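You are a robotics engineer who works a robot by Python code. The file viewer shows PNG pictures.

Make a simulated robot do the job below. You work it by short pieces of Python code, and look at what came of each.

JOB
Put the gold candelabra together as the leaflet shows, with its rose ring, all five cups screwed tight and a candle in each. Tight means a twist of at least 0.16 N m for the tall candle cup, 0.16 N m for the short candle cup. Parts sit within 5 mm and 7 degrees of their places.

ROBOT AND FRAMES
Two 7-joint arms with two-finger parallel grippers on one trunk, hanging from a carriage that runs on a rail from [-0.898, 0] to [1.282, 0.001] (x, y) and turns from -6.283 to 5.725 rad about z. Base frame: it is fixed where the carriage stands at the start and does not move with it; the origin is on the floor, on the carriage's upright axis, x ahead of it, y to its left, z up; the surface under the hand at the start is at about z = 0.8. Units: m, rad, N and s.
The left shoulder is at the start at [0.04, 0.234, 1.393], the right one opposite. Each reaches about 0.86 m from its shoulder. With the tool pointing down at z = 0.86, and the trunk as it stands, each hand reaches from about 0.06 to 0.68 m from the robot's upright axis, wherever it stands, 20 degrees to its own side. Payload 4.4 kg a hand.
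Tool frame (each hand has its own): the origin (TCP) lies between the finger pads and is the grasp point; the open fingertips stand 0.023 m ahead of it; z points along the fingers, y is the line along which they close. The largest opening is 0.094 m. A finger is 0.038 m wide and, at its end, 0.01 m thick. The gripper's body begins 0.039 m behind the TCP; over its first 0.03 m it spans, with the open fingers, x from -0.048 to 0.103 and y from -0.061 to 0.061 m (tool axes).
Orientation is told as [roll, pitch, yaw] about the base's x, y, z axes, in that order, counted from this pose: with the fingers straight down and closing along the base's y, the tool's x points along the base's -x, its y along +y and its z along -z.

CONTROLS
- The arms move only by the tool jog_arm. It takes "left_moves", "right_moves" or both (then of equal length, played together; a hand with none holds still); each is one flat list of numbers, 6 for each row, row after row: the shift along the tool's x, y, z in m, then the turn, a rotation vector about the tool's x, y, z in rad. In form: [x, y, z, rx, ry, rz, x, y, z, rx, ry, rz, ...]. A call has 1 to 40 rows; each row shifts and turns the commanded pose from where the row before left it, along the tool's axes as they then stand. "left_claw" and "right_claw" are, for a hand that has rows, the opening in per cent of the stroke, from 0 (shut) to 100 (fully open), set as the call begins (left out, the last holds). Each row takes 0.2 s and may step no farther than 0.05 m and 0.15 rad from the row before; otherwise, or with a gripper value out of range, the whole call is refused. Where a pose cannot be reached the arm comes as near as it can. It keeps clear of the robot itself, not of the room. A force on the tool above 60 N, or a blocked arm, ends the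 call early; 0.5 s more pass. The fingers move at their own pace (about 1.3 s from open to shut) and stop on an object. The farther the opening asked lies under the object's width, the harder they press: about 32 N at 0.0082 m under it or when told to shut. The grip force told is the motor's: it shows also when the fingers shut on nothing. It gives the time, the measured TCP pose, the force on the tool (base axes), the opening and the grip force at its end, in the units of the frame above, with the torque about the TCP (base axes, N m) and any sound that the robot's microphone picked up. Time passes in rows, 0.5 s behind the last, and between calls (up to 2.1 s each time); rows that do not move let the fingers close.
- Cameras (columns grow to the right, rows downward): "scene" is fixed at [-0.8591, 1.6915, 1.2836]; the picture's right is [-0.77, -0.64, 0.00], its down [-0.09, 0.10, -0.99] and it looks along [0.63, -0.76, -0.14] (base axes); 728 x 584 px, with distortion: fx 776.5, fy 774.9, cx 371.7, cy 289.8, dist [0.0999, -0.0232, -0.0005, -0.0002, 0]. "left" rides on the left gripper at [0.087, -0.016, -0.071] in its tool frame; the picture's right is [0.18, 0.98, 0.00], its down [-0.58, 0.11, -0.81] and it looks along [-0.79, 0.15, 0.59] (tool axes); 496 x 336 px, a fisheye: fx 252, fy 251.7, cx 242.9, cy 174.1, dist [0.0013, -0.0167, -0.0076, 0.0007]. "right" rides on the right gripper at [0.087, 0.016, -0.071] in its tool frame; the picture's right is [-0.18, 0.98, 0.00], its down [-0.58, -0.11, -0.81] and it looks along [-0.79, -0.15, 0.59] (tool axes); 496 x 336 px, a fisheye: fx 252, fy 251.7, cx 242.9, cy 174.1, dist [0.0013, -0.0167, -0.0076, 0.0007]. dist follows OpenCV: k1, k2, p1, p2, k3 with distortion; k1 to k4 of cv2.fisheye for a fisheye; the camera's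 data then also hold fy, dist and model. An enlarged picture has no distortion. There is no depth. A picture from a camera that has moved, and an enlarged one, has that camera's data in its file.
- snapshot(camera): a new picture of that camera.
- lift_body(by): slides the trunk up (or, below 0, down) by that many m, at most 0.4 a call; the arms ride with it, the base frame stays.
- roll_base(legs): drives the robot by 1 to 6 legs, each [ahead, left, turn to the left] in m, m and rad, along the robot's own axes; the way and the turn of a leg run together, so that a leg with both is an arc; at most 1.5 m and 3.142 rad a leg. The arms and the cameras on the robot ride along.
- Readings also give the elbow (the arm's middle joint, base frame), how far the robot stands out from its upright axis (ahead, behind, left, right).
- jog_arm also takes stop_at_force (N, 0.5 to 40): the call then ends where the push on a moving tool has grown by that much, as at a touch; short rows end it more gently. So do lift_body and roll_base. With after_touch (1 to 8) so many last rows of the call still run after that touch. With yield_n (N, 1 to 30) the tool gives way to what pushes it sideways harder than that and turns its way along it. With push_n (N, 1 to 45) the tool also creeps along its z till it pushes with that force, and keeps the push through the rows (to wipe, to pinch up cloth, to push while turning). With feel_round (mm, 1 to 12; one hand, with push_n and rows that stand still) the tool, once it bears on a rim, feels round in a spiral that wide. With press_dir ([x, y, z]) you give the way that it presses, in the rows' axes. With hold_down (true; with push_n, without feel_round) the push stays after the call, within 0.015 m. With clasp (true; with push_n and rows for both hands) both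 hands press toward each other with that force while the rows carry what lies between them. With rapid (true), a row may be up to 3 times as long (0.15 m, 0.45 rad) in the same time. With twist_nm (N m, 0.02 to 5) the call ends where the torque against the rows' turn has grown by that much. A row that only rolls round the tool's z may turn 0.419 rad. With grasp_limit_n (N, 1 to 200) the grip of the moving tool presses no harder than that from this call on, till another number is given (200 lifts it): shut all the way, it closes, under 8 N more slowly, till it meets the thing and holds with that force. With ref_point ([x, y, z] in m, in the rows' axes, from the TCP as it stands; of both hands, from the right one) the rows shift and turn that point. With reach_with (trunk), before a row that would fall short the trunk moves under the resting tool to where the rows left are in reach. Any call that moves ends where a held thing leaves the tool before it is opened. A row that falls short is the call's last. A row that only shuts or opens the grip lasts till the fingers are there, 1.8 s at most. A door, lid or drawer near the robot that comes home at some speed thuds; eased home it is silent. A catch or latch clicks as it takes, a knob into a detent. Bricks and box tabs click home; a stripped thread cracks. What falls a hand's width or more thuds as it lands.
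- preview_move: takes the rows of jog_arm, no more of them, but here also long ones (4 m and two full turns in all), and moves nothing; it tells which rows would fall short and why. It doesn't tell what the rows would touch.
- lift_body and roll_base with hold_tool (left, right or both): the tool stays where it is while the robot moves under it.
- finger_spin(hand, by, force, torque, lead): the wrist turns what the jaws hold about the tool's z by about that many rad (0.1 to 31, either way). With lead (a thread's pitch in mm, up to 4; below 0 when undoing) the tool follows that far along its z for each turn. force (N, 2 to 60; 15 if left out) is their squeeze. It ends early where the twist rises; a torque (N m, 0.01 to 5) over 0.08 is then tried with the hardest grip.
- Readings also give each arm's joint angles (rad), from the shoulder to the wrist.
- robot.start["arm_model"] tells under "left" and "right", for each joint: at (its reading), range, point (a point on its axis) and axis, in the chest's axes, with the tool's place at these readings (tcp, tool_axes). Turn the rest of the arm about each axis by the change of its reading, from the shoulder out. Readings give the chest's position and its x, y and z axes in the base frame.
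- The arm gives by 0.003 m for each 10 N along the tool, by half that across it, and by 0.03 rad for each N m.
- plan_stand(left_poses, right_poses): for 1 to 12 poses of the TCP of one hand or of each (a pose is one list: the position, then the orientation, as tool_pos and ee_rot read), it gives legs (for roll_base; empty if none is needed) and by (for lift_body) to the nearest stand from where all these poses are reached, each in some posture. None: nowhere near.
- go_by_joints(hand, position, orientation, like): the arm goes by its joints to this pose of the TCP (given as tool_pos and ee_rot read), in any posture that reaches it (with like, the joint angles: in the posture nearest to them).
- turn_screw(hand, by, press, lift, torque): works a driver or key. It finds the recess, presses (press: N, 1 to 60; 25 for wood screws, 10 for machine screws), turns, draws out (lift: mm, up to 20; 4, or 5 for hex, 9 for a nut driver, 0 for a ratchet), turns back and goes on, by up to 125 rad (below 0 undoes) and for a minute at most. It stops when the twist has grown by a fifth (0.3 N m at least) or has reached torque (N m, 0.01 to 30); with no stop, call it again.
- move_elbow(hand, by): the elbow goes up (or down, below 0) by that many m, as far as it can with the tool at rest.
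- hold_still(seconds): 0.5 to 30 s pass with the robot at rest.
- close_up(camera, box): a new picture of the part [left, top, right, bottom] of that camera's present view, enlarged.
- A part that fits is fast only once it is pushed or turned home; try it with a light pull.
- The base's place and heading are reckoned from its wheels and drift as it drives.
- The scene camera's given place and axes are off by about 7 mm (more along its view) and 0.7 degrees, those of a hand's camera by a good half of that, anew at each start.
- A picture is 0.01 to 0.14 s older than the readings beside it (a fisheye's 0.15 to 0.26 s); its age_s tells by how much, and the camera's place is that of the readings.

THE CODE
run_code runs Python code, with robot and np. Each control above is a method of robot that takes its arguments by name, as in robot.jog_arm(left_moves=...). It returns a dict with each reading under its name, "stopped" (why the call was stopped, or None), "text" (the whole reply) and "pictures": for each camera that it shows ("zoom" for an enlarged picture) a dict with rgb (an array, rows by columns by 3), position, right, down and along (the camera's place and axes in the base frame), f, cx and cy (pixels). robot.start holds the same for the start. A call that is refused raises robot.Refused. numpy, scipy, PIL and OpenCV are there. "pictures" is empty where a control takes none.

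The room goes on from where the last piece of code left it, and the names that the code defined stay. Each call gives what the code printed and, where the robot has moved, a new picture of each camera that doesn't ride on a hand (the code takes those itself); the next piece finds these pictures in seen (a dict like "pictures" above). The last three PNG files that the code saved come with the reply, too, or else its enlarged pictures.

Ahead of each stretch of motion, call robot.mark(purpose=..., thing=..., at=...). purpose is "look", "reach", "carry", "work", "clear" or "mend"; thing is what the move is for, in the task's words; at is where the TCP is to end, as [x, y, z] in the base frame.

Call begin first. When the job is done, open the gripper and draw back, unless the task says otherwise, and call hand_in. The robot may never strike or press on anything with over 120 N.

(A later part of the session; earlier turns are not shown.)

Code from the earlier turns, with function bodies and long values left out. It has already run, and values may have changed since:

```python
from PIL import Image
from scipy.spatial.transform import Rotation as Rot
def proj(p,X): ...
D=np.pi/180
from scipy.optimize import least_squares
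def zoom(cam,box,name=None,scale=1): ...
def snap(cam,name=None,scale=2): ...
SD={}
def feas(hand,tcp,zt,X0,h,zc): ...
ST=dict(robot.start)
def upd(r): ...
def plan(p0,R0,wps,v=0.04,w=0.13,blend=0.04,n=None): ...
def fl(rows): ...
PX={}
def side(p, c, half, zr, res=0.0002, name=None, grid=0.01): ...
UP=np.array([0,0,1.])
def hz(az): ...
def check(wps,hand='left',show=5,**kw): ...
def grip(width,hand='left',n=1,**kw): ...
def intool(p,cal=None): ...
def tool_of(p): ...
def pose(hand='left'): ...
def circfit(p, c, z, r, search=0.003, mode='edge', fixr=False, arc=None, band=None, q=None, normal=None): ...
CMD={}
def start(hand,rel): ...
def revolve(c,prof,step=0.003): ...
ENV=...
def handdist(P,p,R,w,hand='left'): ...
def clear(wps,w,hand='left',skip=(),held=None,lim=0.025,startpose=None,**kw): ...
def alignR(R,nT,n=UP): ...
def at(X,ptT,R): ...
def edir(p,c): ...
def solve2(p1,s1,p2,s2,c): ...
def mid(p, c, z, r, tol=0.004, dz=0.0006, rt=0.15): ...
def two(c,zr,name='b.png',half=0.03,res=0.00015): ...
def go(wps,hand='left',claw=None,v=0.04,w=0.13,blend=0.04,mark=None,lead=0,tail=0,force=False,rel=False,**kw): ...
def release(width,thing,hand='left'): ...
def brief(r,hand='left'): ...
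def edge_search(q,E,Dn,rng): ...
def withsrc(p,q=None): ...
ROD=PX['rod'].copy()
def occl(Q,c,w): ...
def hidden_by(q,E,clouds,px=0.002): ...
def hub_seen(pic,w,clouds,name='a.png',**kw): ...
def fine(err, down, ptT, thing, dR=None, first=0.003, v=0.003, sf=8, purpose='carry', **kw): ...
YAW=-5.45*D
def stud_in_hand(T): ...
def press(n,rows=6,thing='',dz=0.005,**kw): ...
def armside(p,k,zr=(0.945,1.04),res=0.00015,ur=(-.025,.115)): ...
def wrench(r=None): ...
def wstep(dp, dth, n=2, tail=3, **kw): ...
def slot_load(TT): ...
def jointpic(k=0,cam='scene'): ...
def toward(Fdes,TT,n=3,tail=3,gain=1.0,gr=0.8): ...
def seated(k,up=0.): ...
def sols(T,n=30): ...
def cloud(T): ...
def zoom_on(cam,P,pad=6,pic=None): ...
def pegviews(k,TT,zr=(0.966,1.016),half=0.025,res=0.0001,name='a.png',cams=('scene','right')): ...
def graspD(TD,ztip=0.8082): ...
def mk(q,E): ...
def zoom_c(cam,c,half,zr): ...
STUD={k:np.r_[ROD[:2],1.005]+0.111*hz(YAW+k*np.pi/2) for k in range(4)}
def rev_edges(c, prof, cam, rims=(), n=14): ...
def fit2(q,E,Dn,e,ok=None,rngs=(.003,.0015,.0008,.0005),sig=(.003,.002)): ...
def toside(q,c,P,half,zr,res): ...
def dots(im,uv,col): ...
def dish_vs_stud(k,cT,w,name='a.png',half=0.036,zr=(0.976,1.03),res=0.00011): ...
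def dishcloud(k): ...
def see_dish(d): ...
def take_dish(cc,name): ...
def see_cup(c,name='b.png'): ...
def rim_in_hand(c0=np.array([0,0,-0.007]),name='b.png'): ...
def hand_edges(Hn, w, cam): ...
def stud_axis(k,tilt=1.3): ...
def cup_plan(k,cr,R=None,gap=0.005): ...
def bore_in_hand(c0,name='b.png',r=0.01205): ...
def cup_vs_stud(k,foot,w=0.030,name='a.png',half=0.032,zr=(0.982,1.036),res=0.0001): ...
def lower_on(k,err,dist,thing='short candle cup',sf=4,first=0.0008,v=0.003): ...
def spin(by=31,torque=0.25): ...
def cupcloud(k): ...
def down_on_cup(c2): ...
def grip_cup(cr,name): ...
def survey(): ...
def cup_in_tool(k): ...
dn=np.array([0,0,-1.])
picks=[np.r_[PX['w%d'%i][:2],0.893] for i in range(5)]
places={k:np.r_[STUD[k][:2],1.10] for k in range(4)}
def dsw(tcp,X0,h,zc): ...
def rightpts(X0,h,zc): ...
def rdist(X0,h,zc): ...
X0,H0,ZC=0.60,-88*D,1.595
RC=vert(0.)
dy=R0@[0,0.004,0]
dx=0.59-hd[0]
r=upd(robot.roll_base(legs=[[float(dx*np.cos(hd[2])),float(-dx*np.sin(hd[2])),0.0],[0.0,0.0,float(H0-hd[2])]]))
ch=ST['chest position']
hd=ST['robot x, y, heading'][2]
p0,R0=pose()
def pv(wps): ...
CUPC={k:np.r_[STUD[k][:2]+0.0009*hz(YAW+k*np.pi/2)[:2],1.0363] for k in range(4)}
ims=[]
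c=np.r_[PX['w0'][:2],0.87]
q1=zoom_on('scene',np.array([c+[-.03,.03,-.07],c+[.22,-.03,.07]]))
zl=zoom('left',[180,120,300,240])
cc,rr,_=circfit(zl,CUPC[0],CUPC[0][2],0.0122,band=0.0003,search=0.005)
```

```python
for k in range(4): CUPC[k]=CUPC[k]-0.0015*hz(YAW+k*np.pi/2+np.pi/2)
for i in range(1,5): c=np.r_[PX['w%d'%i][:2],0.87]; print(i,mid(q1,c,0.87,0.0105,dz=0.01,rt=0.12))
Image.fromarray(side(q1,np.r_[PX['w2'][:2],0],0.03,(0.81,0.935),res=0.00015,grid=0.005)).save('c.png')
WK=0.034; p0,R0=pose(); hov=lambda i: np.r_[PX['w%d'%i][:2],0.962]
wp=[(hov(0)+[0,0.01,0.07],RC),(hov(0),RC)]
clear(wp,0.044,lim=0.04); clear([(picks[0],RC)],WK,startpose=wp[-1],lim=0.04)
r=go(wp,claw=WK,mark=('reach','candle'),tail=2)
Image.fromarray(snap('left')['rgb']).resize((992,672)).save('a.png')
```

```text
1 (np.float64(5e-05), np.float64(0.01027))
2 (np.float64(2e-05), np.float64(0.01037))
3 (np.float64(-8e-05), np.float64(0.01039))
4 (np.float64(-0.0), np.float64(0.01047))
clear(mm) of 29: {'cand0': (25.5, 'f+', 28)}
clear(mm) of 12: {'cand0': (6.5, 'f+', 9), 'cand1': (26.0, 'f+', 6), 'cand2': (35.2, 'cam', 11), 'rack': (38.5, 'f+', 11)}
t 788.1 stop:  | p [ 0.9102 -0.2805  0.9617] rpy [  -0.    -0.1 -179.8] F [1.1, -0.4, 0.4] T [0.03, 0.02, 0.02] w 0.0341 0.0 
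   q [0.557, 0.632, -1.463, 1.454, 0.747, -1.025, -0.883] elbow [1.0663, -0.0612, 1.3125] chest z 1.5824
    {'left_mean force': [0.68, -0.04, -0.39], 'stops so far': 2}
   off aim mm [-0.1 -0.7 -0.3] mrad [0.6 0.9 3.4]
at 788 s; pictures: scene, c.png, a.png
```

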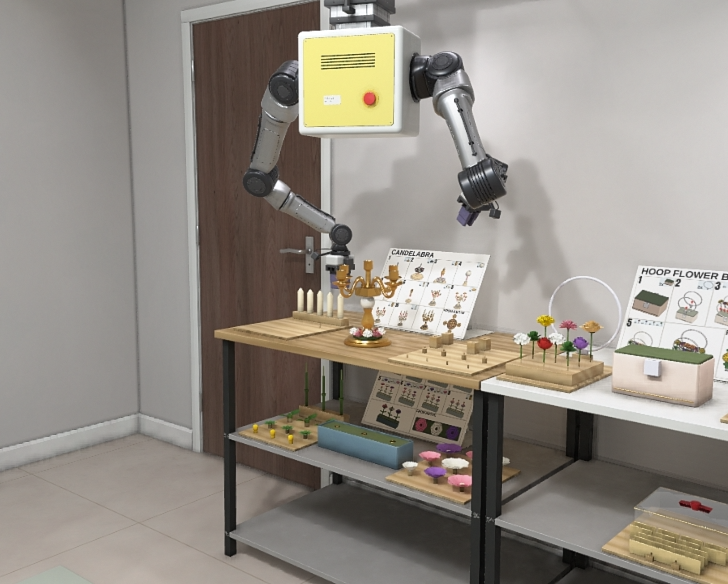

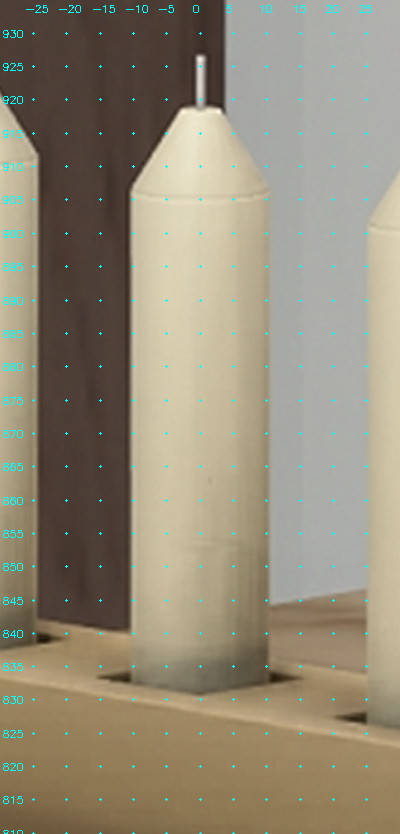

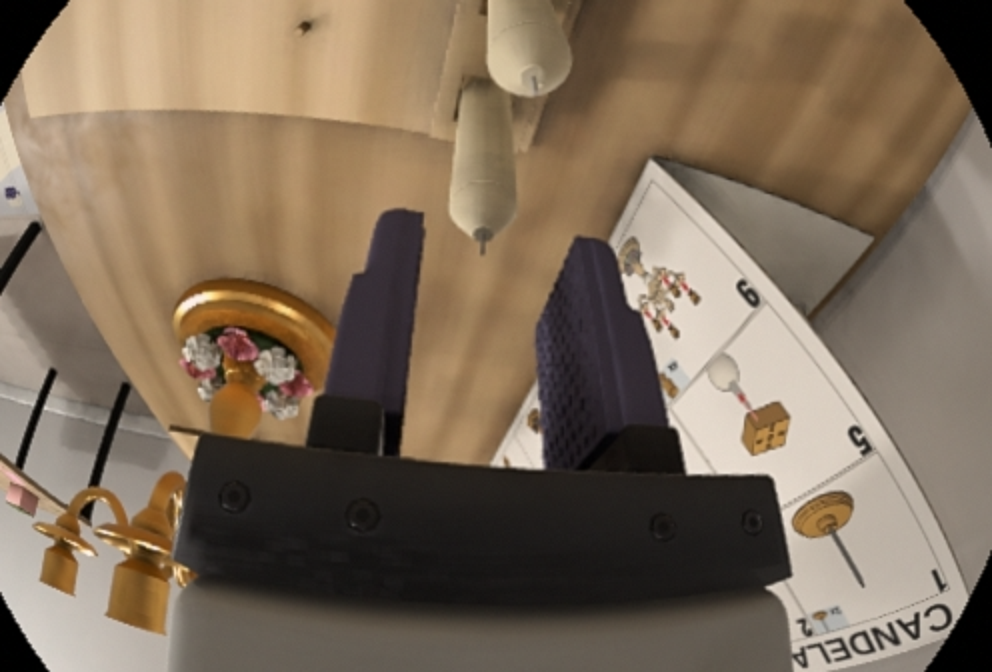

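```python
RK=0.0104; PCAND=[(RK,0),(RK,0.099),(0.003,0.112),(0.0007,0.112),(0.0007,0.1195)]; LK=0.1195
def rev3(T,prof,cam,rims=(),n=14):
    # outline of a round thing with frame T (z along its axis); rims: (r,z,a0,a1), angle 90 = away from the camera
    cl_=T[1].T@(cam-T[0]); d=-np.r_[cl_[:2],0]; dist=np.linalg.norm(d); d/=dist; e=np.array([d[1],-d[0],0]); E=[];Dn=[]
    for (r0,z0),(r1,z1) in prof:
        for t in np.linspace(.05,.95,n):
            r=r0+(r1-r0)*t; z=z0+(z1-z0)*t; s=(r+(r1-r0)/(z1-z0)*(cl_[2]-z))/dist
            if abs(s)>0.97: continue
            for sg in(-1,1):
                a=sg*np.sqrt(1-s*s)*e-s*d; E.append(r*a+z*UP); t_=(r1-r0)*a+(z1-z0)*UP; Dn.append(t_/np.linalg.norm(t_))
    for r,z,a0,a1 in rims:
        for th in np.linspace(a0*D,a1*D,30): E.append(r*(np.cos(th)*e+np.sin(th)*d)+z*UP); Dn.append(-np.sin(th)*e+np.cos(th)*d)
    return np.array(E)@T[1].T+T[0],np.array(Dn)@T[1].T
def fit5(qs,T,prof,rims,sig,piv=0.,mask=None,rngs=(.003,.002,.001,.0006)):
    sig=np.array(sig); x=np.zeros(5)
    def Tx(x): R=Rot.from_rotvec(T[1]@[x[3],x[4],0]).as_matrix()@T[1]; return T[0]+x[:3]+piv*(T[1][:,2]-R[:,2]),R
    for rng in rngs:
        M=[]
        for q in qs:
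            T1=Tx(x); E,Dn=rev3(T1,prof,q['position'],rims); U,n,wt,sc=edge_search(q,E,Dn,rng); M.append(((E-T1[0])@T1[1],U,n,wt*(mask(q,E) if mask else 1),sc))
        def res(x):
            T1=Tx(x); o=[]
            for q,(El,U,n,wt,sc) in zip(qs,M):
                r=((proj(q,El@T1[1].T+T1[0])-U)*n).sum(1)/np.maximum(sc*.0002,.6); o.append(wt*np.sign(r)*np.sqrt(2*np.log1p(r*r/2)))
            return np.r_[np.concatenate(o),x/sig]
        x=least_squares(res,x,x_scale=sig).x
    return Tx(x),x
def draw3(q,T,prof,rims,im=None,col=(0,255,0)):
    im=q['rgb'].copy() if im is None else im; dots(im,proj(q,rev3(T,prof,q['position'],rims)[0]),col); return im
KP=[((RK,0.03),(RK,0.098)),((RK,0.099),(0.003,0.112)),((0.0007,0.113),(0.0007,0.119))]; KR=[(RK,0.099,200,340),(0.003,0.112,30,150)]
def see_candle(i):
    T=(np.r_[PX['w%d'%i][:2],0.807],np.eye(3)); zc=zoom_on('left',revolve(T[0],PCAND[1:]+[(RK,0.03)]),pad=8); q=withsrc(zc); p,R=tool_of(zc)
    Tn,x=fit5([q],T,KP,KR,[.004,.004,.0005,.002,.002],piv=0.1); Image.fromarray(draw3(q,Tn,KP,KR)).save('b.png'); top=Tn[0]+0.099*Tn[1][:,2]; print('fit',np.round(x*1000,1),'shoulder in tool mm',np.round(R.T@(top-p)*1000,1)); return R.T@(top-p)
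ck=see_candle(0)
```

```text
fit [-3.3 -0.3  0.4 -2.   0.8] shoulder in tool mm [-3.2 -0.4 55.3]
at 788 s; pictures: b.png
```

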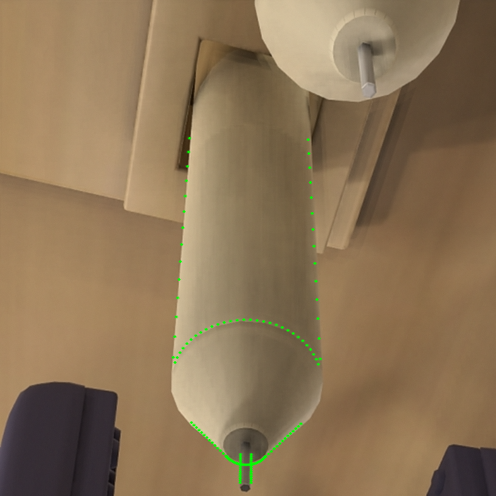

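```python
RKT=np.diag([1.,-1,-1])
def candle_in_hand(T0=None,name='b.png',prof=None,rims=None):
    T0=(np.array([0,0,0.088]),RKT) if T0 is None else T0
    z1=zoom('left',[200,30,300,200]); z2=zoom('left',[195,130,285,225]); qs=[withsrc(z,intool(z)) for z in (z1,z2)]
    prof=[((RK,0.002),(RK,0.06)),((RK,0.06),(RK,0.098)),((RK,0.099),(0.003,0.112))] if prof is None else prof; rims=[(RK,0.099,200,340),(RK-.0002,0.,200,340)] if rims is None else rims
    mk=lambda q,E:~occl(E,q['position'],0.0215)*1.0
    Tn,x=fit5(qs,T0,prof,rims,[.002,.0005,.001,.01,.01],piv=0.08,mask=mk,rngs=(.002,.001,.0006))
    Image.fromarray(np.hstack([draw3(q,Tn,prof,rims) for q in qs])).save(name); print('foot in tool mm',np.round(Tn[0]*1000,1),'axis',np.round(Tn[1][:,2],4)); return Tn
def take_candle(i,ck):
    p0,R0=pose(); e=p0+R0@[ck[0],ck[1],ck[2]+0.011]
    go([(e+[0,0,0.04],RC),(e,RC)],v=0.02,blend=0.015,rel=True,mark=('reach','candle')); r=grip(0.0,n=1,grasp_limit_n=15); ENV.pop('cand%d'%i); assert 0.018<r['left_gripper_width']<0.023
take_candle(0,ck)
TK=candle_in_hand(prof=[((RK,0.03),(RK,0.06)),((RK,0.06),(RK,0.098)),((RK,0.099),(0.003,0.112))],rims=[(RK,0.099,200,340)])
Image.fromarray(snap('left')['rgb']).resize((992,672)).save('a.png')
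```

```text
t 789.7 stop:  | p [ 0.9068 -0.2798  0.8955] rpy [   0.    -0.  -179.8] F [0.4, -0.1, 0.2] T [0.02, 0.0, -0.01] w 0.0341 0.1 
   q [0.508, 0.503, -1.471, 1.166, 0.757, -0.874, -0.977] elbow [1.0222, -0.0726, 1.2844] chest z 1.5824
    {'stops so far': 2}
   off aim mm [-0.1  0.3  0.1] mrad [-0.7  0.2  3. ]
t 791.2 stop:  | p [ 0.907  -0.2798  0.8956] rpy [   0.1   -0.  -179.8] F [-0.3, -0.7, -0.3] T [-0.01, 0.01, 0.02] w 0.0203 12.4 
   q [0.51, 0.503, -1.471, 1.166, 0.757, -0.874, -0.977] elbow [1.0222, -0.0726, 1.2844] chest z 1.5824
    {'left_mean force': [0.05, 0.0, 0.05], 'stops so far': 2}
foot in tool mm [ 1.7 -0.4 87.6] axis [ 0.0097 -0.0005 -1.    ]
at 791 s; pictures: scene, b.png, a.png
```

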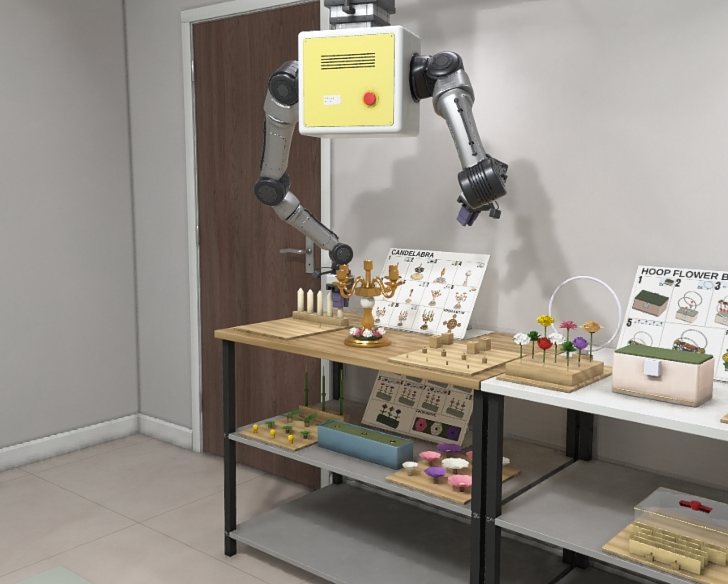

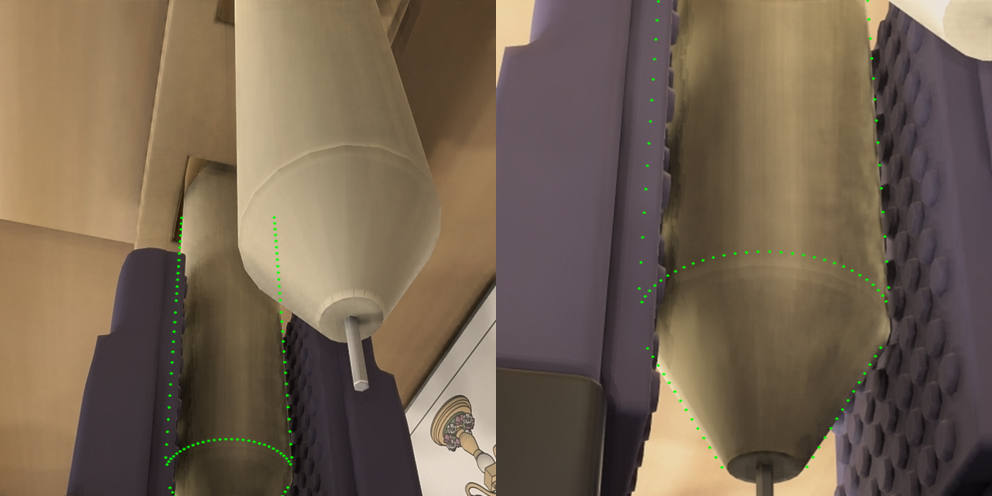

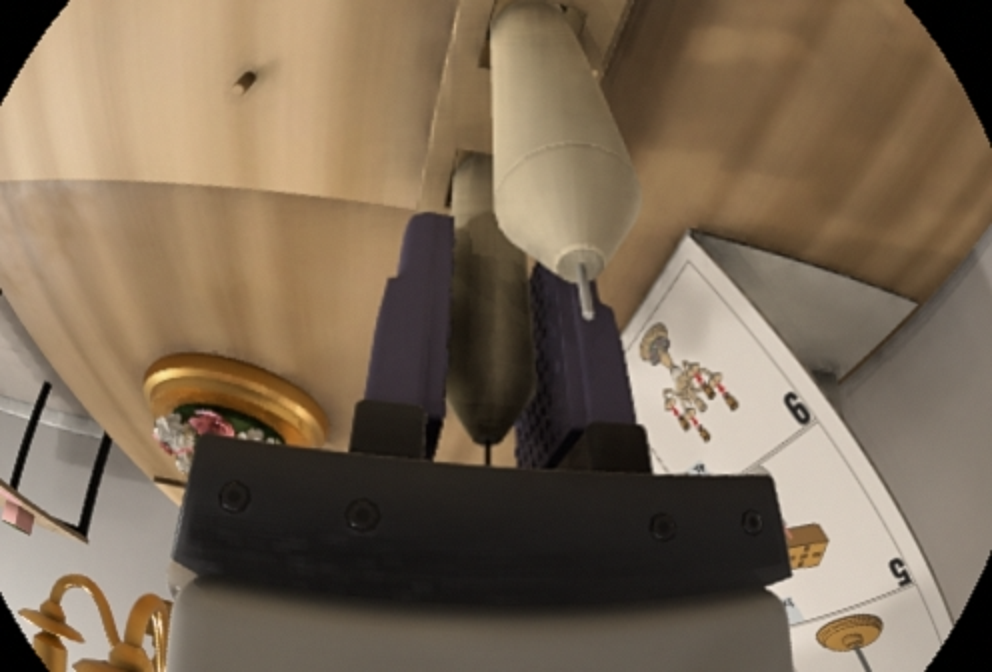

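```python
footK=np.array([0.0003,0,0.088]); heldk=revolve(np.zeros(3),[(0,0)]+PCAND)*[1,1,-1]+footK
def cup_axis(k): return UP if k=='c' else stud_axis(k,1.5)
def candle_hover(k,gap=0.007):
    n=cup_axis(k); R=alignR(RC,np.array([0,0,-1.]),n); return at(CUPC[k]+gap*n,footK,R),R
Ph,Rk=candle_hover(2); p0,R0=pose()
wp=[(p0+[0,0,0.11],RC),(np.array([0.865,-0.25,1.155]),RC),(np.array([0.66,-0.19,1.16]),None),(Ph+[0.005,-0.004,0.028],Rk),(Ph,Rk)]
clear(wp,0.021,held=heldk,lim=0.04); check(wp+[(Ph-[0,0,0.03],Rk)],show=4)
```

```text
clear(mm) of 80: {'held/rack': (1.0, '', 4), 'held/top2': (6.6, '', 79), 'held/tall': (25.8, '', 63), 'cand1': (26.7, 'f+', 0), 'held/cand1': (34.4, '', 0), 'held/armD': (35.6, '', 79), 'cand2': (38.1, 'cam', 0)}
0 [ 0.907  -0.2798  0.8956] [ 0.51  0.5  -1.47  1.16  0.75 -0.88 -0.98] 0.0 elbow [ 1.021 -0.072  1.283]
4 [ 0.9038 -0.2775  1.0092] [ 0.59  0.69 -1.45  1.64  0.74 -1.14 -0.82] 0.0 elbow [ 1.083 -0.053  1.328]
8 [ 0.8556 -0.2481  1.1476] [ 0.67  0.79 -1.41  2.12  0.78 -1.48 -0.59] 0.0 elbow [ 1.112 -0.051  1.361]
12 [ 0.7116 -0.2051  1.1587] [ 0.58  0.46 -1.51  2.2   0.61 -1.75 -0.28] 0.0 elbow [ 1.017 -0.098  1.292]
16 [ 0.5758 -0.1389  1.1594] [ 0.44  0.12 -1.67  2.11  0.45 -1.93 -0.07] 0.0 elbow [ 0.887 -0.105  1.241]
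19 [ 0.5525 -0.1238  1.1013] [ 0.39  0.09 -1.75  1.93  0.37 -1.78 -0.07] 0.0 elbow [ 0.872 -0.089  1.233]
forearm clearance (0.099, 'cand1', 0)
19 every row is in reach
at 791 s; pictures: scene
```

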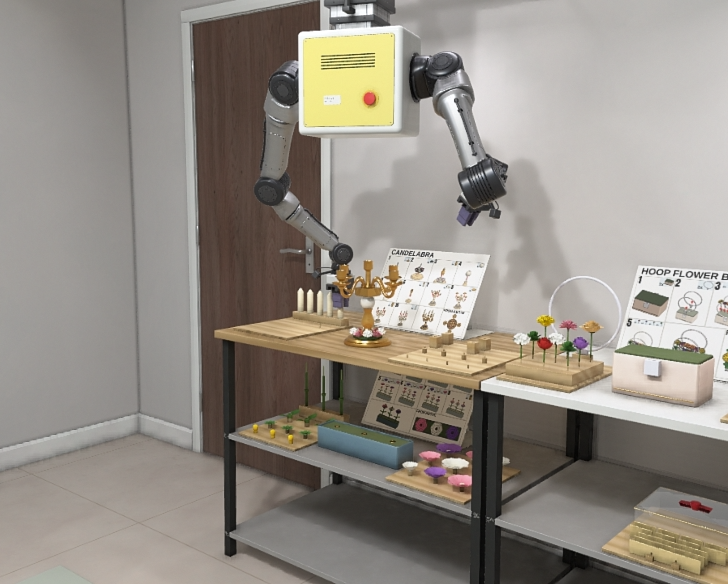

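```python
def candle_vs_cup(k,name='a.png',half=0.028,res=0.00012,cams=('scene','right')):
    Hn=pose(); cf=Hn[0]+Hn[1]@footK; c=CUPC[k]; zr=(c[2]-0.022,c[2]+0.042); ims=[]; A=[];b=[]
    for cam in cams:
        p_=zoom_c(cam,c,0.035,(zr[0]-.005,zr[1]+.02)); s1=mid(p_,c,cf[2]+0.012,RK,tol=0.006,dz=0.004,rt=0.04); s2=mid(p_,c,cf[2]+0.035,RK,tol=0.006,dz=0.004,rt=0.04); s0=mid(p_,c,c[2]-0.011,0.0145,tol=0.005,dz=0.002,rt=0.03)
        e=edir(p_,c); lean=(s2[0]-s1[0])/0.023; n=cup_axis(k); rel=(s1[0]-0.012*lean)-(s0[0]+0.018*(n@e)); A.append(e[:2]); b.append(rel)
        print(cam,np.round(e[:2],2),'candle',np.round(np.array([s1,s2])*1000,2).tolist(),'cup',np.round(np.array(s0)*1000,2),'lean',round(lean/D,1),'want',round((n@e)/D,1),'rel',round(rel*1000,2)); ims.append(side(p_,c,half,zr,res=res,grid=0.005))
    zl=zoom('left',[205,15,305,115]); q=withsrc(zl,intool(zl)); ct=Hn[1].T@(c-Hn[0])
    Tf,x=fit5([q],(footK,RKT),[((RK,0.002),(RK,0.04))],[(RK-.0002,0.,195,345)],[.003,.001,.0003,.003,.003],piv=0.,rngs=(.002,.001,.0006))
    rims=[(0.016,0.,150,390),(0.0122,0.,190,350)]; Tc,x=fit5([q],(ct,RKT),[],rims,[.004,.004,.001,.001,.001],rngs=(.003,.002,.001,.0006))
    eh=Hn[1]@(Tf[0]-Tc[0]); print('hand cam: foot',np.round(Tf[0]*1000,1),'cup',np.round(Tc[0]*1000,1),'err world mm',np.round(eh*1000,1))
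    im=draw3(q,Tf,[((RK,0.002),(RK,0.04))],[(RK-.0002,0.,195,345)],col=(255,0,255)); Image.fromarray(draw3(q,Tc,[],rims,im)).save('b.png')
    Image.fromarray(np.hstack(ims)).save(name)
    err=np.linalg.solve(A,b) if len(A)==2 else None; print('err mm',None if err is None else np.round(err*1000,2),'by readings',np.round((cf-c)*1000,1)); return err,eh
r=go(wp,v=0.035,mark=('carry','candle'),tail=2)
err,eh=candle_vs_cup(2)
```

```text
t 795.9 stop:  | p [ 0.5543 -0.1237  1.1313] rpy [  0.1   1.2 179.9] F [-0.1, -0.7, -1.4] T [0.04, 0.03, 0.0] w 0.0203 15.1 
   q [0.41, 0.093, -1.733, 2.021, 0.403, -1.859, -0.045] elbow [0.8713, -0.0941, 1.2333] chest z 1.5825
    {'left_mean force': [0.02, 0.4, -0.54], 'stops so far': 2}
   off aim mm [ 1.8  0.1 -0. ] mrad [ 1.4  4.5 -1.6]
scene [-0.79 -0.62] candle [[-1.95, 10.46], [-1.68, 10.46]] cup [-1.25 14.74] lean 0.7 want 1.1 rel -1.18
right [ 0.46 -0.89] candle [[1.52, 10.36], [1.3, 10.38]] cup [ 1.37 14.19] lean -0.5 want -0.8 rel 0.52
hand cam: foot [-0.7  0.1 87.7] cup [-0.9 -0.2 95.2] err world mm [-0.  -0.2  7.5]
err mm [1.4  0.13] by readings [1.2 0.2 7. ]
at 796 s; pictures: scene, b.png, a.png
```

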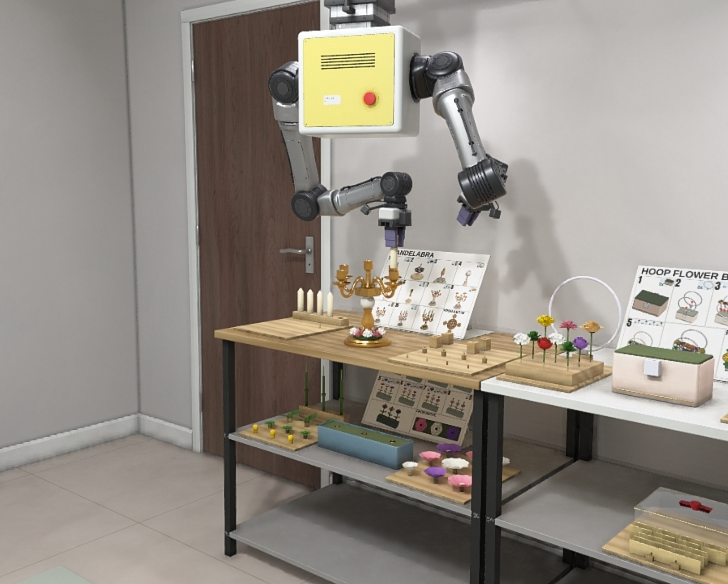

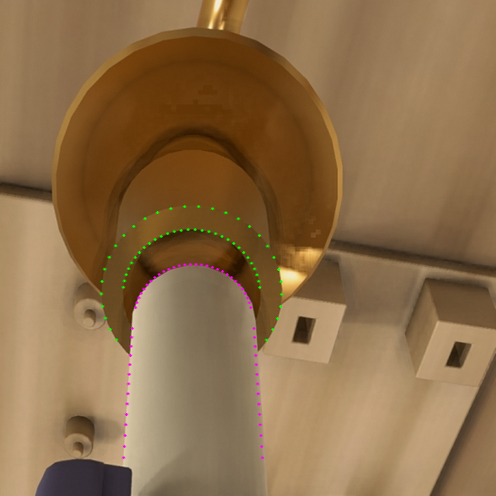

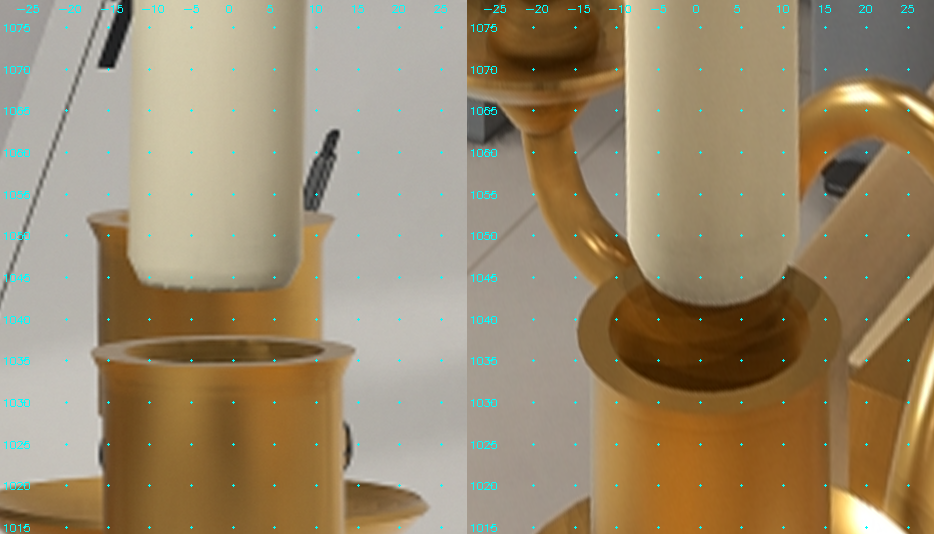

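```python
def lower_candle(k,err,dist=0.036,sf=4,first=0.003):
    n=cup_axis(k); p,R=start('left',True); e=-np.r_[err[:2],0]; z0=pose()[0][2]
    r=go([(p+e-first*n,R),(p+e-dist*n,R)],v=0.0045,blend=0.001,rel=True,mark=('carry','candle'),stop_at_force=sf,tail=1); print('went down',round((z0-pose()[0][2])*1000,1)); return r
r=lower_candle(2,np.array([0.0011,0.0001]))
two(CUPC[2],(0.99,1.14),name='a.png',half=0.04,res=0.0002);
```

```text
t 798.6 stop: stopped in row 11 (left hand): the force on the tool changed by as much as was asked; the commanded pose now lies on the row's line, as far along as the tool got | p [ 0.5514 -0.1234  1.0995] rpy [ -0.   1. 180.] F [-0.6, 0.7, 1.4] T [-0.02, 0.0, -0.03] w 0.0203 15.3 
   q [0.396, 0.103, -1.754, 1.939, 0.375, -1.772, -0.066] elbow [0.8739, -0.0954, 1.2316] chest z 1.5825
    {'stops so far': 2}
   off aim mm [-2.8  0.5  4.3] mrad [2.4 6.5 0.2]
went down 31.7
at 799 s; pictures: scene, a.png
```

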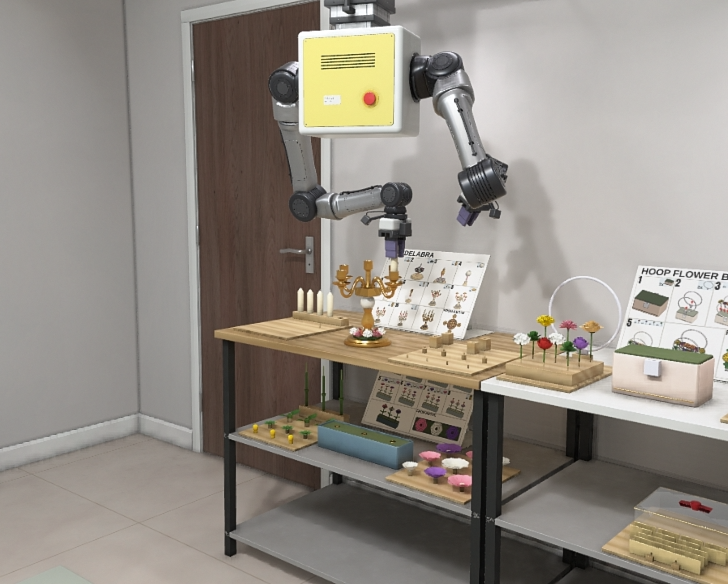

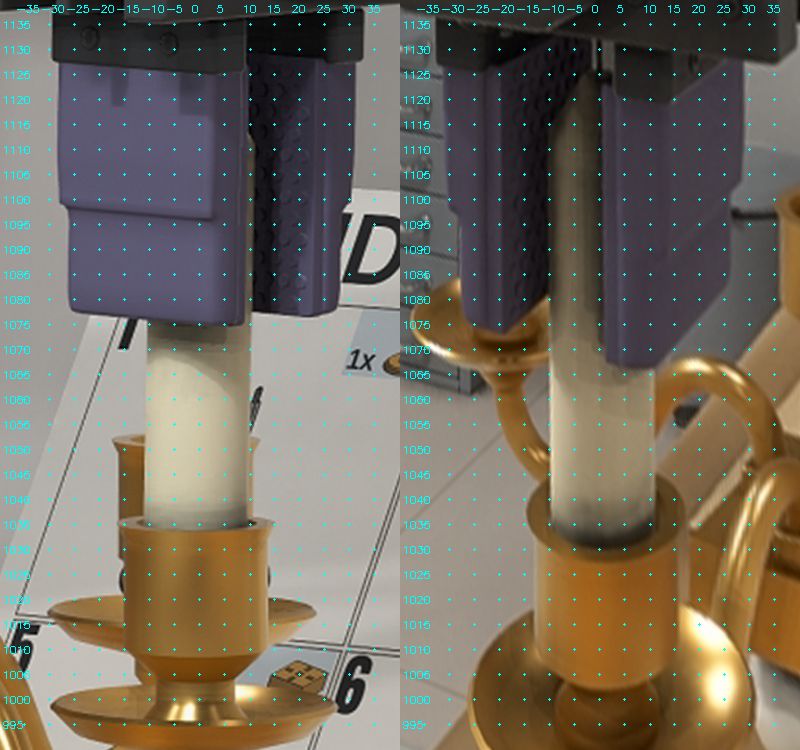

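```python
def kcloud(k): return revolve(CUPC[k]-[0,0,0.023],PCAND)
ENV['k2']=kcloud(2); p0,R0=pose()
wp=[(p0+[0,0,0.05],R0),(p0+[0.07,-0.003,0.062],RC),(np.array([0.88,-0.245,1.13]),RC),(hov(1)+[-0.005,0.003,0.06],RC),(hov(1),RC)]
clear(wp,WK,lim=0.04); check(wp,show=0)
release(WK,'candle')
two(CUPC[2],(0.99,1.14),name='c.png',half=0.04,res=0.0002)
r=go(wp,mark=('reach','candle'),tail=2)
ck=see_candle(1)
two(CUPC[2],(0.99,1.14),name='a.png',half=0.04,res=0.0002);
```

```text
clear(mm) of 77: {'k2': (5.8, 'rail', 0), 'cand1': (21.4, 'f+', 76), 'cand2': (38.8, 'f+', 76), 'top2': (40.0, 'f+', 0)}
forearm clearance (0.083, 'k2', 0)
17 every row is in reach
t 799.4 stop:  | p [ 0.5544 -0.1235  1.1001] rpy [  0.    1.1 179.8] F [0.1, -0.3, 0.8] T [-0.01, 0.02, 0.04] w 0.034 0.0 
   q [0.394, 0.105, -1.756, 1.939, 0.374, -1.768, -0.066] elbow [0.8739, -0.0899, 1.2323] chest z 1.5825
    {'left_mean force': [-0.25, -0.03, 0.79], 'stops so far': 2}
t 803.4 stop:  | p [ 0.9598 -0.2825  0.9635] rpy [ -0.1   0.2 179.9] F [-0.3, 0.3, 0.3] T [-0.01, -0.01, -0.01] w 0.034 0.1 
   q [0.614, 0.698, -1.51, 1.41, 0.841, -0.951, -0.969] elbow [1.0855, -0.0609, 1.3319] chest z 1.5824
    {'left_mean force': [0.18, -0.18, -0.73], 'stops so far': 2}
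   off aim mm [-0.6 -0.9  1.5] mrad [ 1.5 -3.9 -1.4]
fit [-3.7 -1.   0.4 -1.   1. ] shoulder in tool mm [-3.4  0.3 57.1]
at 803 s; pictures: scene, c.png, b.png, a.png
```

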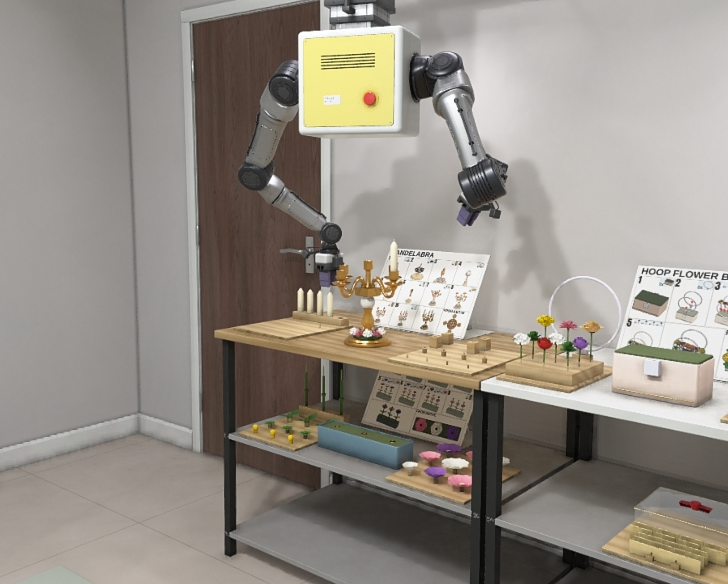

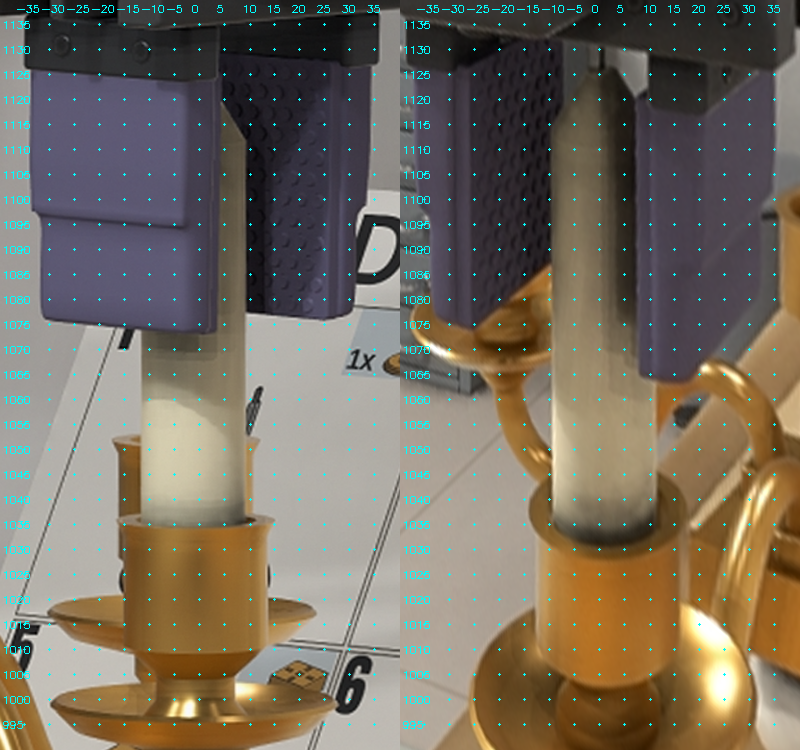

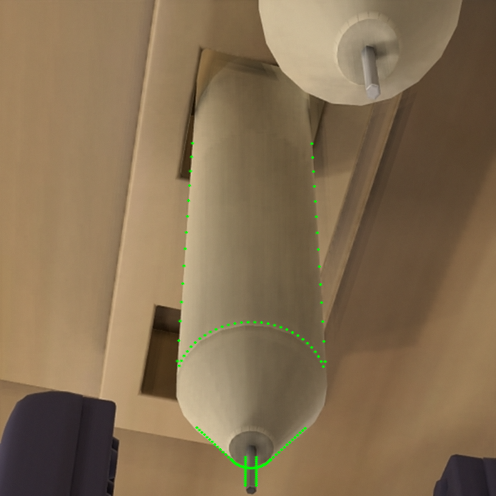

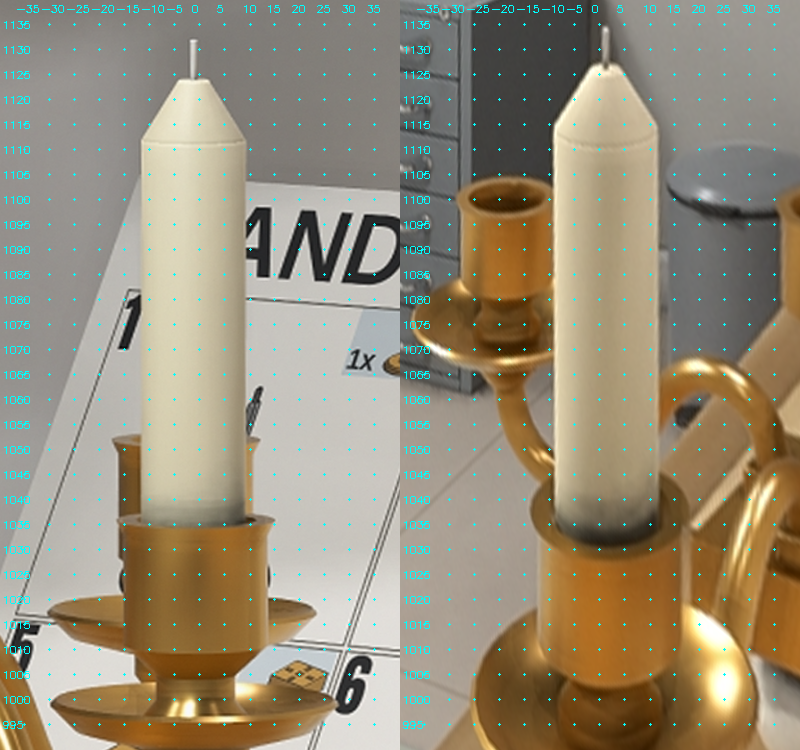

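```python
take_candle(1,ck+[0.0006,0,0])
Ph,Rk=candle_hover(1); p0,R0=pose()
wp=[(p0+[0,0,0.11],RC),(np.array([0.88,-0.245,1.15]),RC),(np.array([0.735,-0.135,1.155]),None),(Ph+[0.005,-0.012,0.025],Rk),(Ph,Rk)]
clear(wp,0.021,held=heldk,lim=0.04); check(wp+[(Ph-[0,0,0.03],Rk)],show=3)
```

```text
t 805.0 stop:  | p [ 0.9571 -0.2813  0.8956] rpy [ -0.1   0.1 179.9] F [-0.4, -0.4, 0.4] T [-0.01, -0.01, 0.01] w 0.034 0.1 
   q [0.557, 0.552, -1.513, 1.108, 0.871, -0.806, -1.082] elbow [1.0406, -0.0746, 1.2973] chest z 1.5824
    {'stops so far': 2}
   off aim mm [-0.2  1.4  0.2] mrad [ 1.1 -2.4 -1.7]
t 806.3 stop:  | p [ 0.9572 -0.2807  0.895 ] rpy [ -0.1   0.2 180. ] F [0.2, 0.0, -0.5] T [-0.02, -0.02, -0.02] w 0.0204 12.3 
   q [0.555, 0.553, -1.513, 1.108, 0.871, -0.806, -1.082] elbow [1.0406, -0.0746, 1.2973] chest z 1.5823
    {'left_mean force': [0.11, 0.28, -0.17], 'stops so far': 2}
clear(mm) of 77: {'held/rack': (0.7, '', 0), 'held/top1': (6.6, '', 76), 'cand2': (26.5, 'f+', 1), 'held/top0': (28.7, '', 50), 'held/cand2': (34.1, '', 0), 'held/armB': (35.6, '', 76), 'held/tall': (35.9, '', 62), 'cand3': (38.0, 'cam', 0)}
0 [ 0.9572 -0.2807  0.895 ] [ 0.56  0.54 -1.51  1.1   0.87 -0.81 -1.08] 0.0 elbow [ 1.039 -0.075  1.297]
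3 [ 0.957  -0.2807  0.9723] [ 0.62  0.7  -1.5   1.45  0.83 -0.98 -0.95] 0.0 elbow [ 1.087 -0.057  1.334]
6 [ 0.9181 -0.2627  1.0783] [ 0.68  0.83 -1.48  1.88  0.8  -1.23 -0.75] 0.0 elbow [ 1.121 -0.042  1.37 ]
9 [ 0.8485 -0.2211  1.1511] [ 0.68  0.82 -1.48  2.2   0.75 -1.47 -0.51] 0.0 elbow [ 1.119 -0.046  1.368]
12 [ 0.7565 -0.1507  1.1543] [ 0.55  0.65 -1.6   2.34  0.53 -1.66 -0.26] 0.0 elbow [ 1.069 -0.05   1.313]
15 [ 0.6938 -0.0543  1.156 ] [ 0.37  0.53 -1.78  2.43  0.24 -1.82 -0.08] 0.0 elbow [ 1.015 -0.017  1.265]
18 [ 0.6786 -0.0224  1.1013] [ 0.3   0.52 -1.87  2.27  0.12 -1.68 -0.06] 0.0 elbow [1.005 0.006 1.256]
forearm clearance (0.098, 'cand2', 0)
18 every row is in reach
at 806 s; pictures: scene
```

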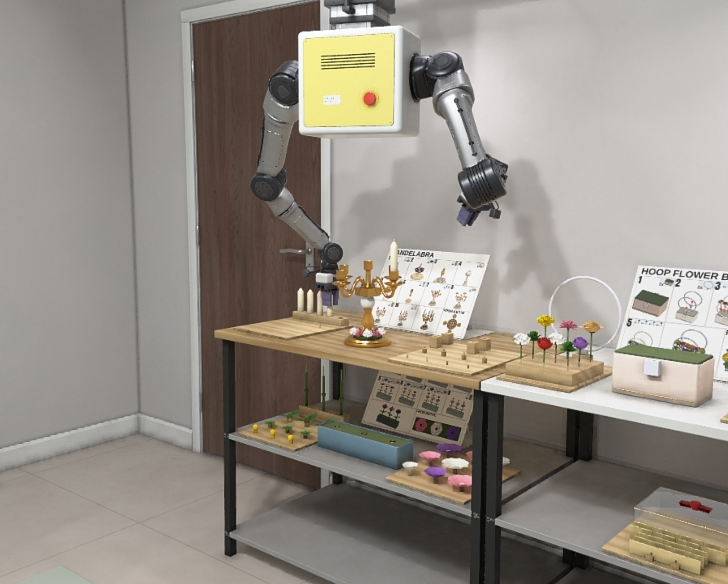

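```python
r=go(wp,v=0.035,mark=('carry','candle'),tail=2)
err,eh=candle_vs_cup(1)
```

```text
t 810.6 stop:  | p [ 0.6777 -0.022   1.1303] rpy [   1.4   -0.2 -179.8] F [0.6, -0.8, 0.0] T [0.01, -0.01, -0.01] w 0.0203 15.2 
   q [0.3, 0.524, -1.852, 2.363, 0.131, -1.777, -0.056] elbow [1.007, 0.0032, 1.2587] chest z 1.5823
    {'left_mean force': [-0.29, 0.16, -0.6], 'stops so far': 2}
   off aim mm [-0.9  0.4 -1. ] mrad [0.9 0.7 3.4]
scene [-0.74 -0.67] candle [[-0.65, 10.28], [-1.48, 10.16]] cup [ 0.82 14.44] lean -2.1 want -1.1 rel -0.69
right [ 0.52 -0.85] candle [[0.85, 10.51], [0.32, 10.51]] cup [ 2.5  14.54] lean -1.3 want -1.2 rel -1.0
hand cam: foot [-1.9  0.5 87.5] cup [-0.9  2.1 95.1] err world mm [-0.9  1.7  7.6]
err mm [-0.08  1.12] by readings [-1.   0.7  6. ]
at 811 s; pictures: scene, b.png, a.png
```

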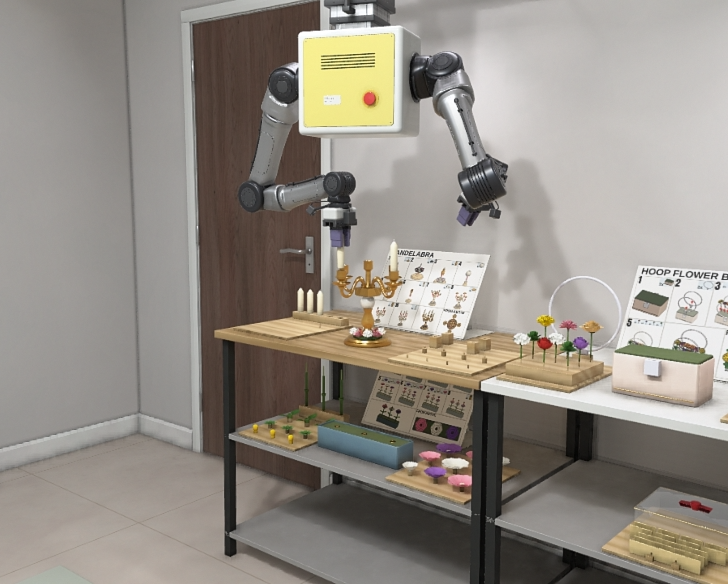

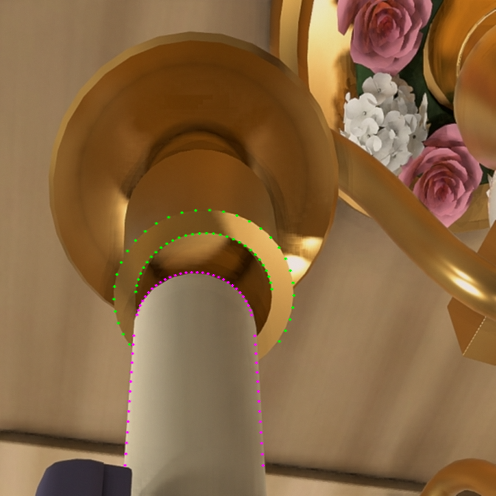

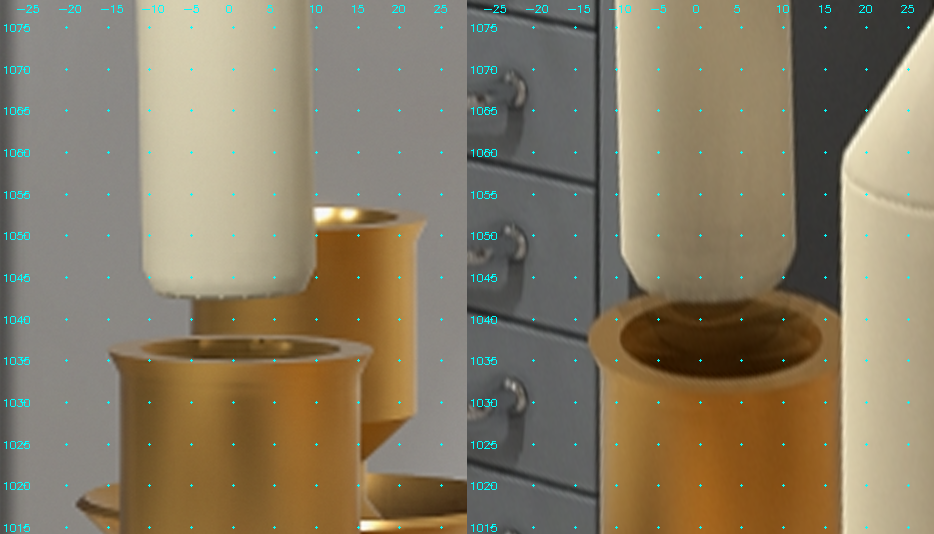

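```python
r=lower_candle(1,np.array([0.0,0.0013]))
two(CUPC[1],(0.99,1.14),name='a.png',half=0.04,res=0.0002);
```

```text
t 813.3 stop: stopped in row 11 (left hand): the force on the tool changed by as much as was asked; the commanded pose now lies on the row's line, as far along as the tool got | p [ 0.6784 -0.0247  1.1002] rpy [   1.5   -0.1 -180. ] F [-0.4, -0.2, 0.2] T [-0.01, 0.02, 0.03] w 0.0202 15.8 
   q [0.295, 0.532, -1.854, 2.274, 0.12, -1.682, -0.07] elbow [1.0048, 0.0069, 1.2523] chest z 1.5822
    {'stops so far': 2}
   off aim mm [ 0.8 -0.5  5.8] mrad [ 0.1 -0.3 -0.3]
went down 30.2
at 813 s; pictures: scene, a.png
```

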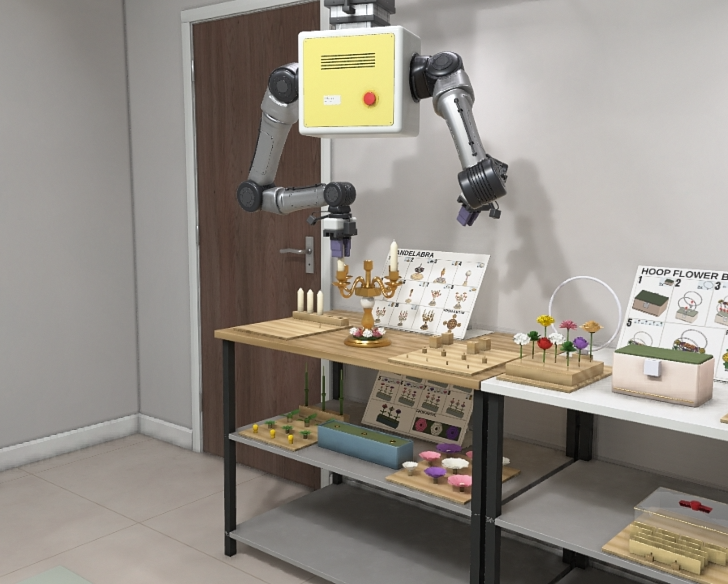

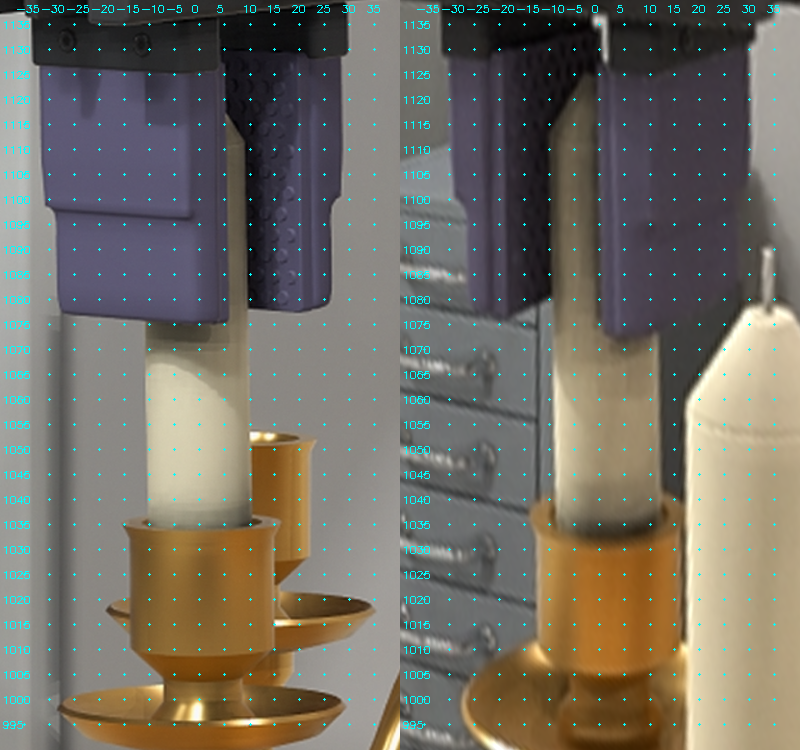

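```python
ENV['k1']=kcloud(1); p0,R0=pose()
wp=[(p0+[0,0.0015,0.068],R0),(np.array([0.765,-0.125,1.16]),RC),(np.array([0.94,-0.25,1.10]),RC),(hov(2)+[-0.005,0.003,0.055],RC),(hov(2),RC)]
clear(wp,WK,lim=0.04,blend=0.025); clear(wp[1:],WK,lim=0.04,blend=0.025,startpose=wp[0]); check(wp,show=3,blend=0.025)
rows,Pp,Rp=plan(p0,R0,wp,v=0.008,w=0.05,blend=0.025); print([round(float(min(v for kk,v in handdist(ENV['k1'],a,b,WK).items() if kk[0]=='f' and kk!='flange'))*1000,1) for a,b in zip(Pp[:18],Rp[:18])])
```

```text
clear(mm) of 76: {'k1': (6.1, 'f+', 0), 'cand2': (21.5, 'f+', 75), 'cand3': (38.7, 'f+', 75)}
clear(mm) of 68: {'k1': (10.0, 'f-', 5), 'cand2': (21.5, 'f+', 67), 'cand3': (38.7, 'f+', 67)}
0 [ 0.6784 -0.0247  1.1002] [ 0.3   0.52 -1.85  2.27  0.12 -1.68 -0.07] 0.0 elbow [1.005 0.007 1.255]
3 [ 0.6908 -0.0378  1.1666] [ 0.34  0.53 -1.8   2.46  0.2  -1.87 -0.07] 0.0 elbow [ 1.01  -0.007  1.26 ]
6 [ 0.7665 -0.1243  1.1586] [ 0.52  0.71 -1.62  2.41  0.5  -1.66 -0.24] 0.0 elbow [ 1.08  -0.031  1.318]
9 [ 0.8562 -0.1902  1.1287] [ 0.64  0.87 -1.54  2.21  0.67 -1.4  -0.49] 0.0 elbow [ 1.126 -0.023  1.37 ]
12 [ 0.9453 -0.252   1.0916] [ 0.71  0.91 -1.5   1.91  0.84 -1.2  -0.78] 0.0 elbow [ 1.139 -0.028  1.392]
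15 [ 1.0066 -0.2812  1.0002] [ 0.68  0.8  -1.51  1.48  0.93 -0.96 -1.04] 0.0 elbow [ 1.115 -0.047  1.363]
17 [ 1.0104 -0.2834  0.962 ] [ 0.65  0.73 -1.52  1.32  0.95 -0.89 -1.1 ] 0.0 elbow [ 1.097 -0.058  1.344]
forearm clearance (0.084, 'k1', 0)
17 every row is in reach
[6.1, 6.1, 6.1, 6.2, 6.2, 6.2, 7.8, 11.7, 15.2, 14.2, 12.3, 10.8, 10.2, 10.4, 14.0, 20.2, 27.3, 34.7]
at 813 s; pictures: scene
```

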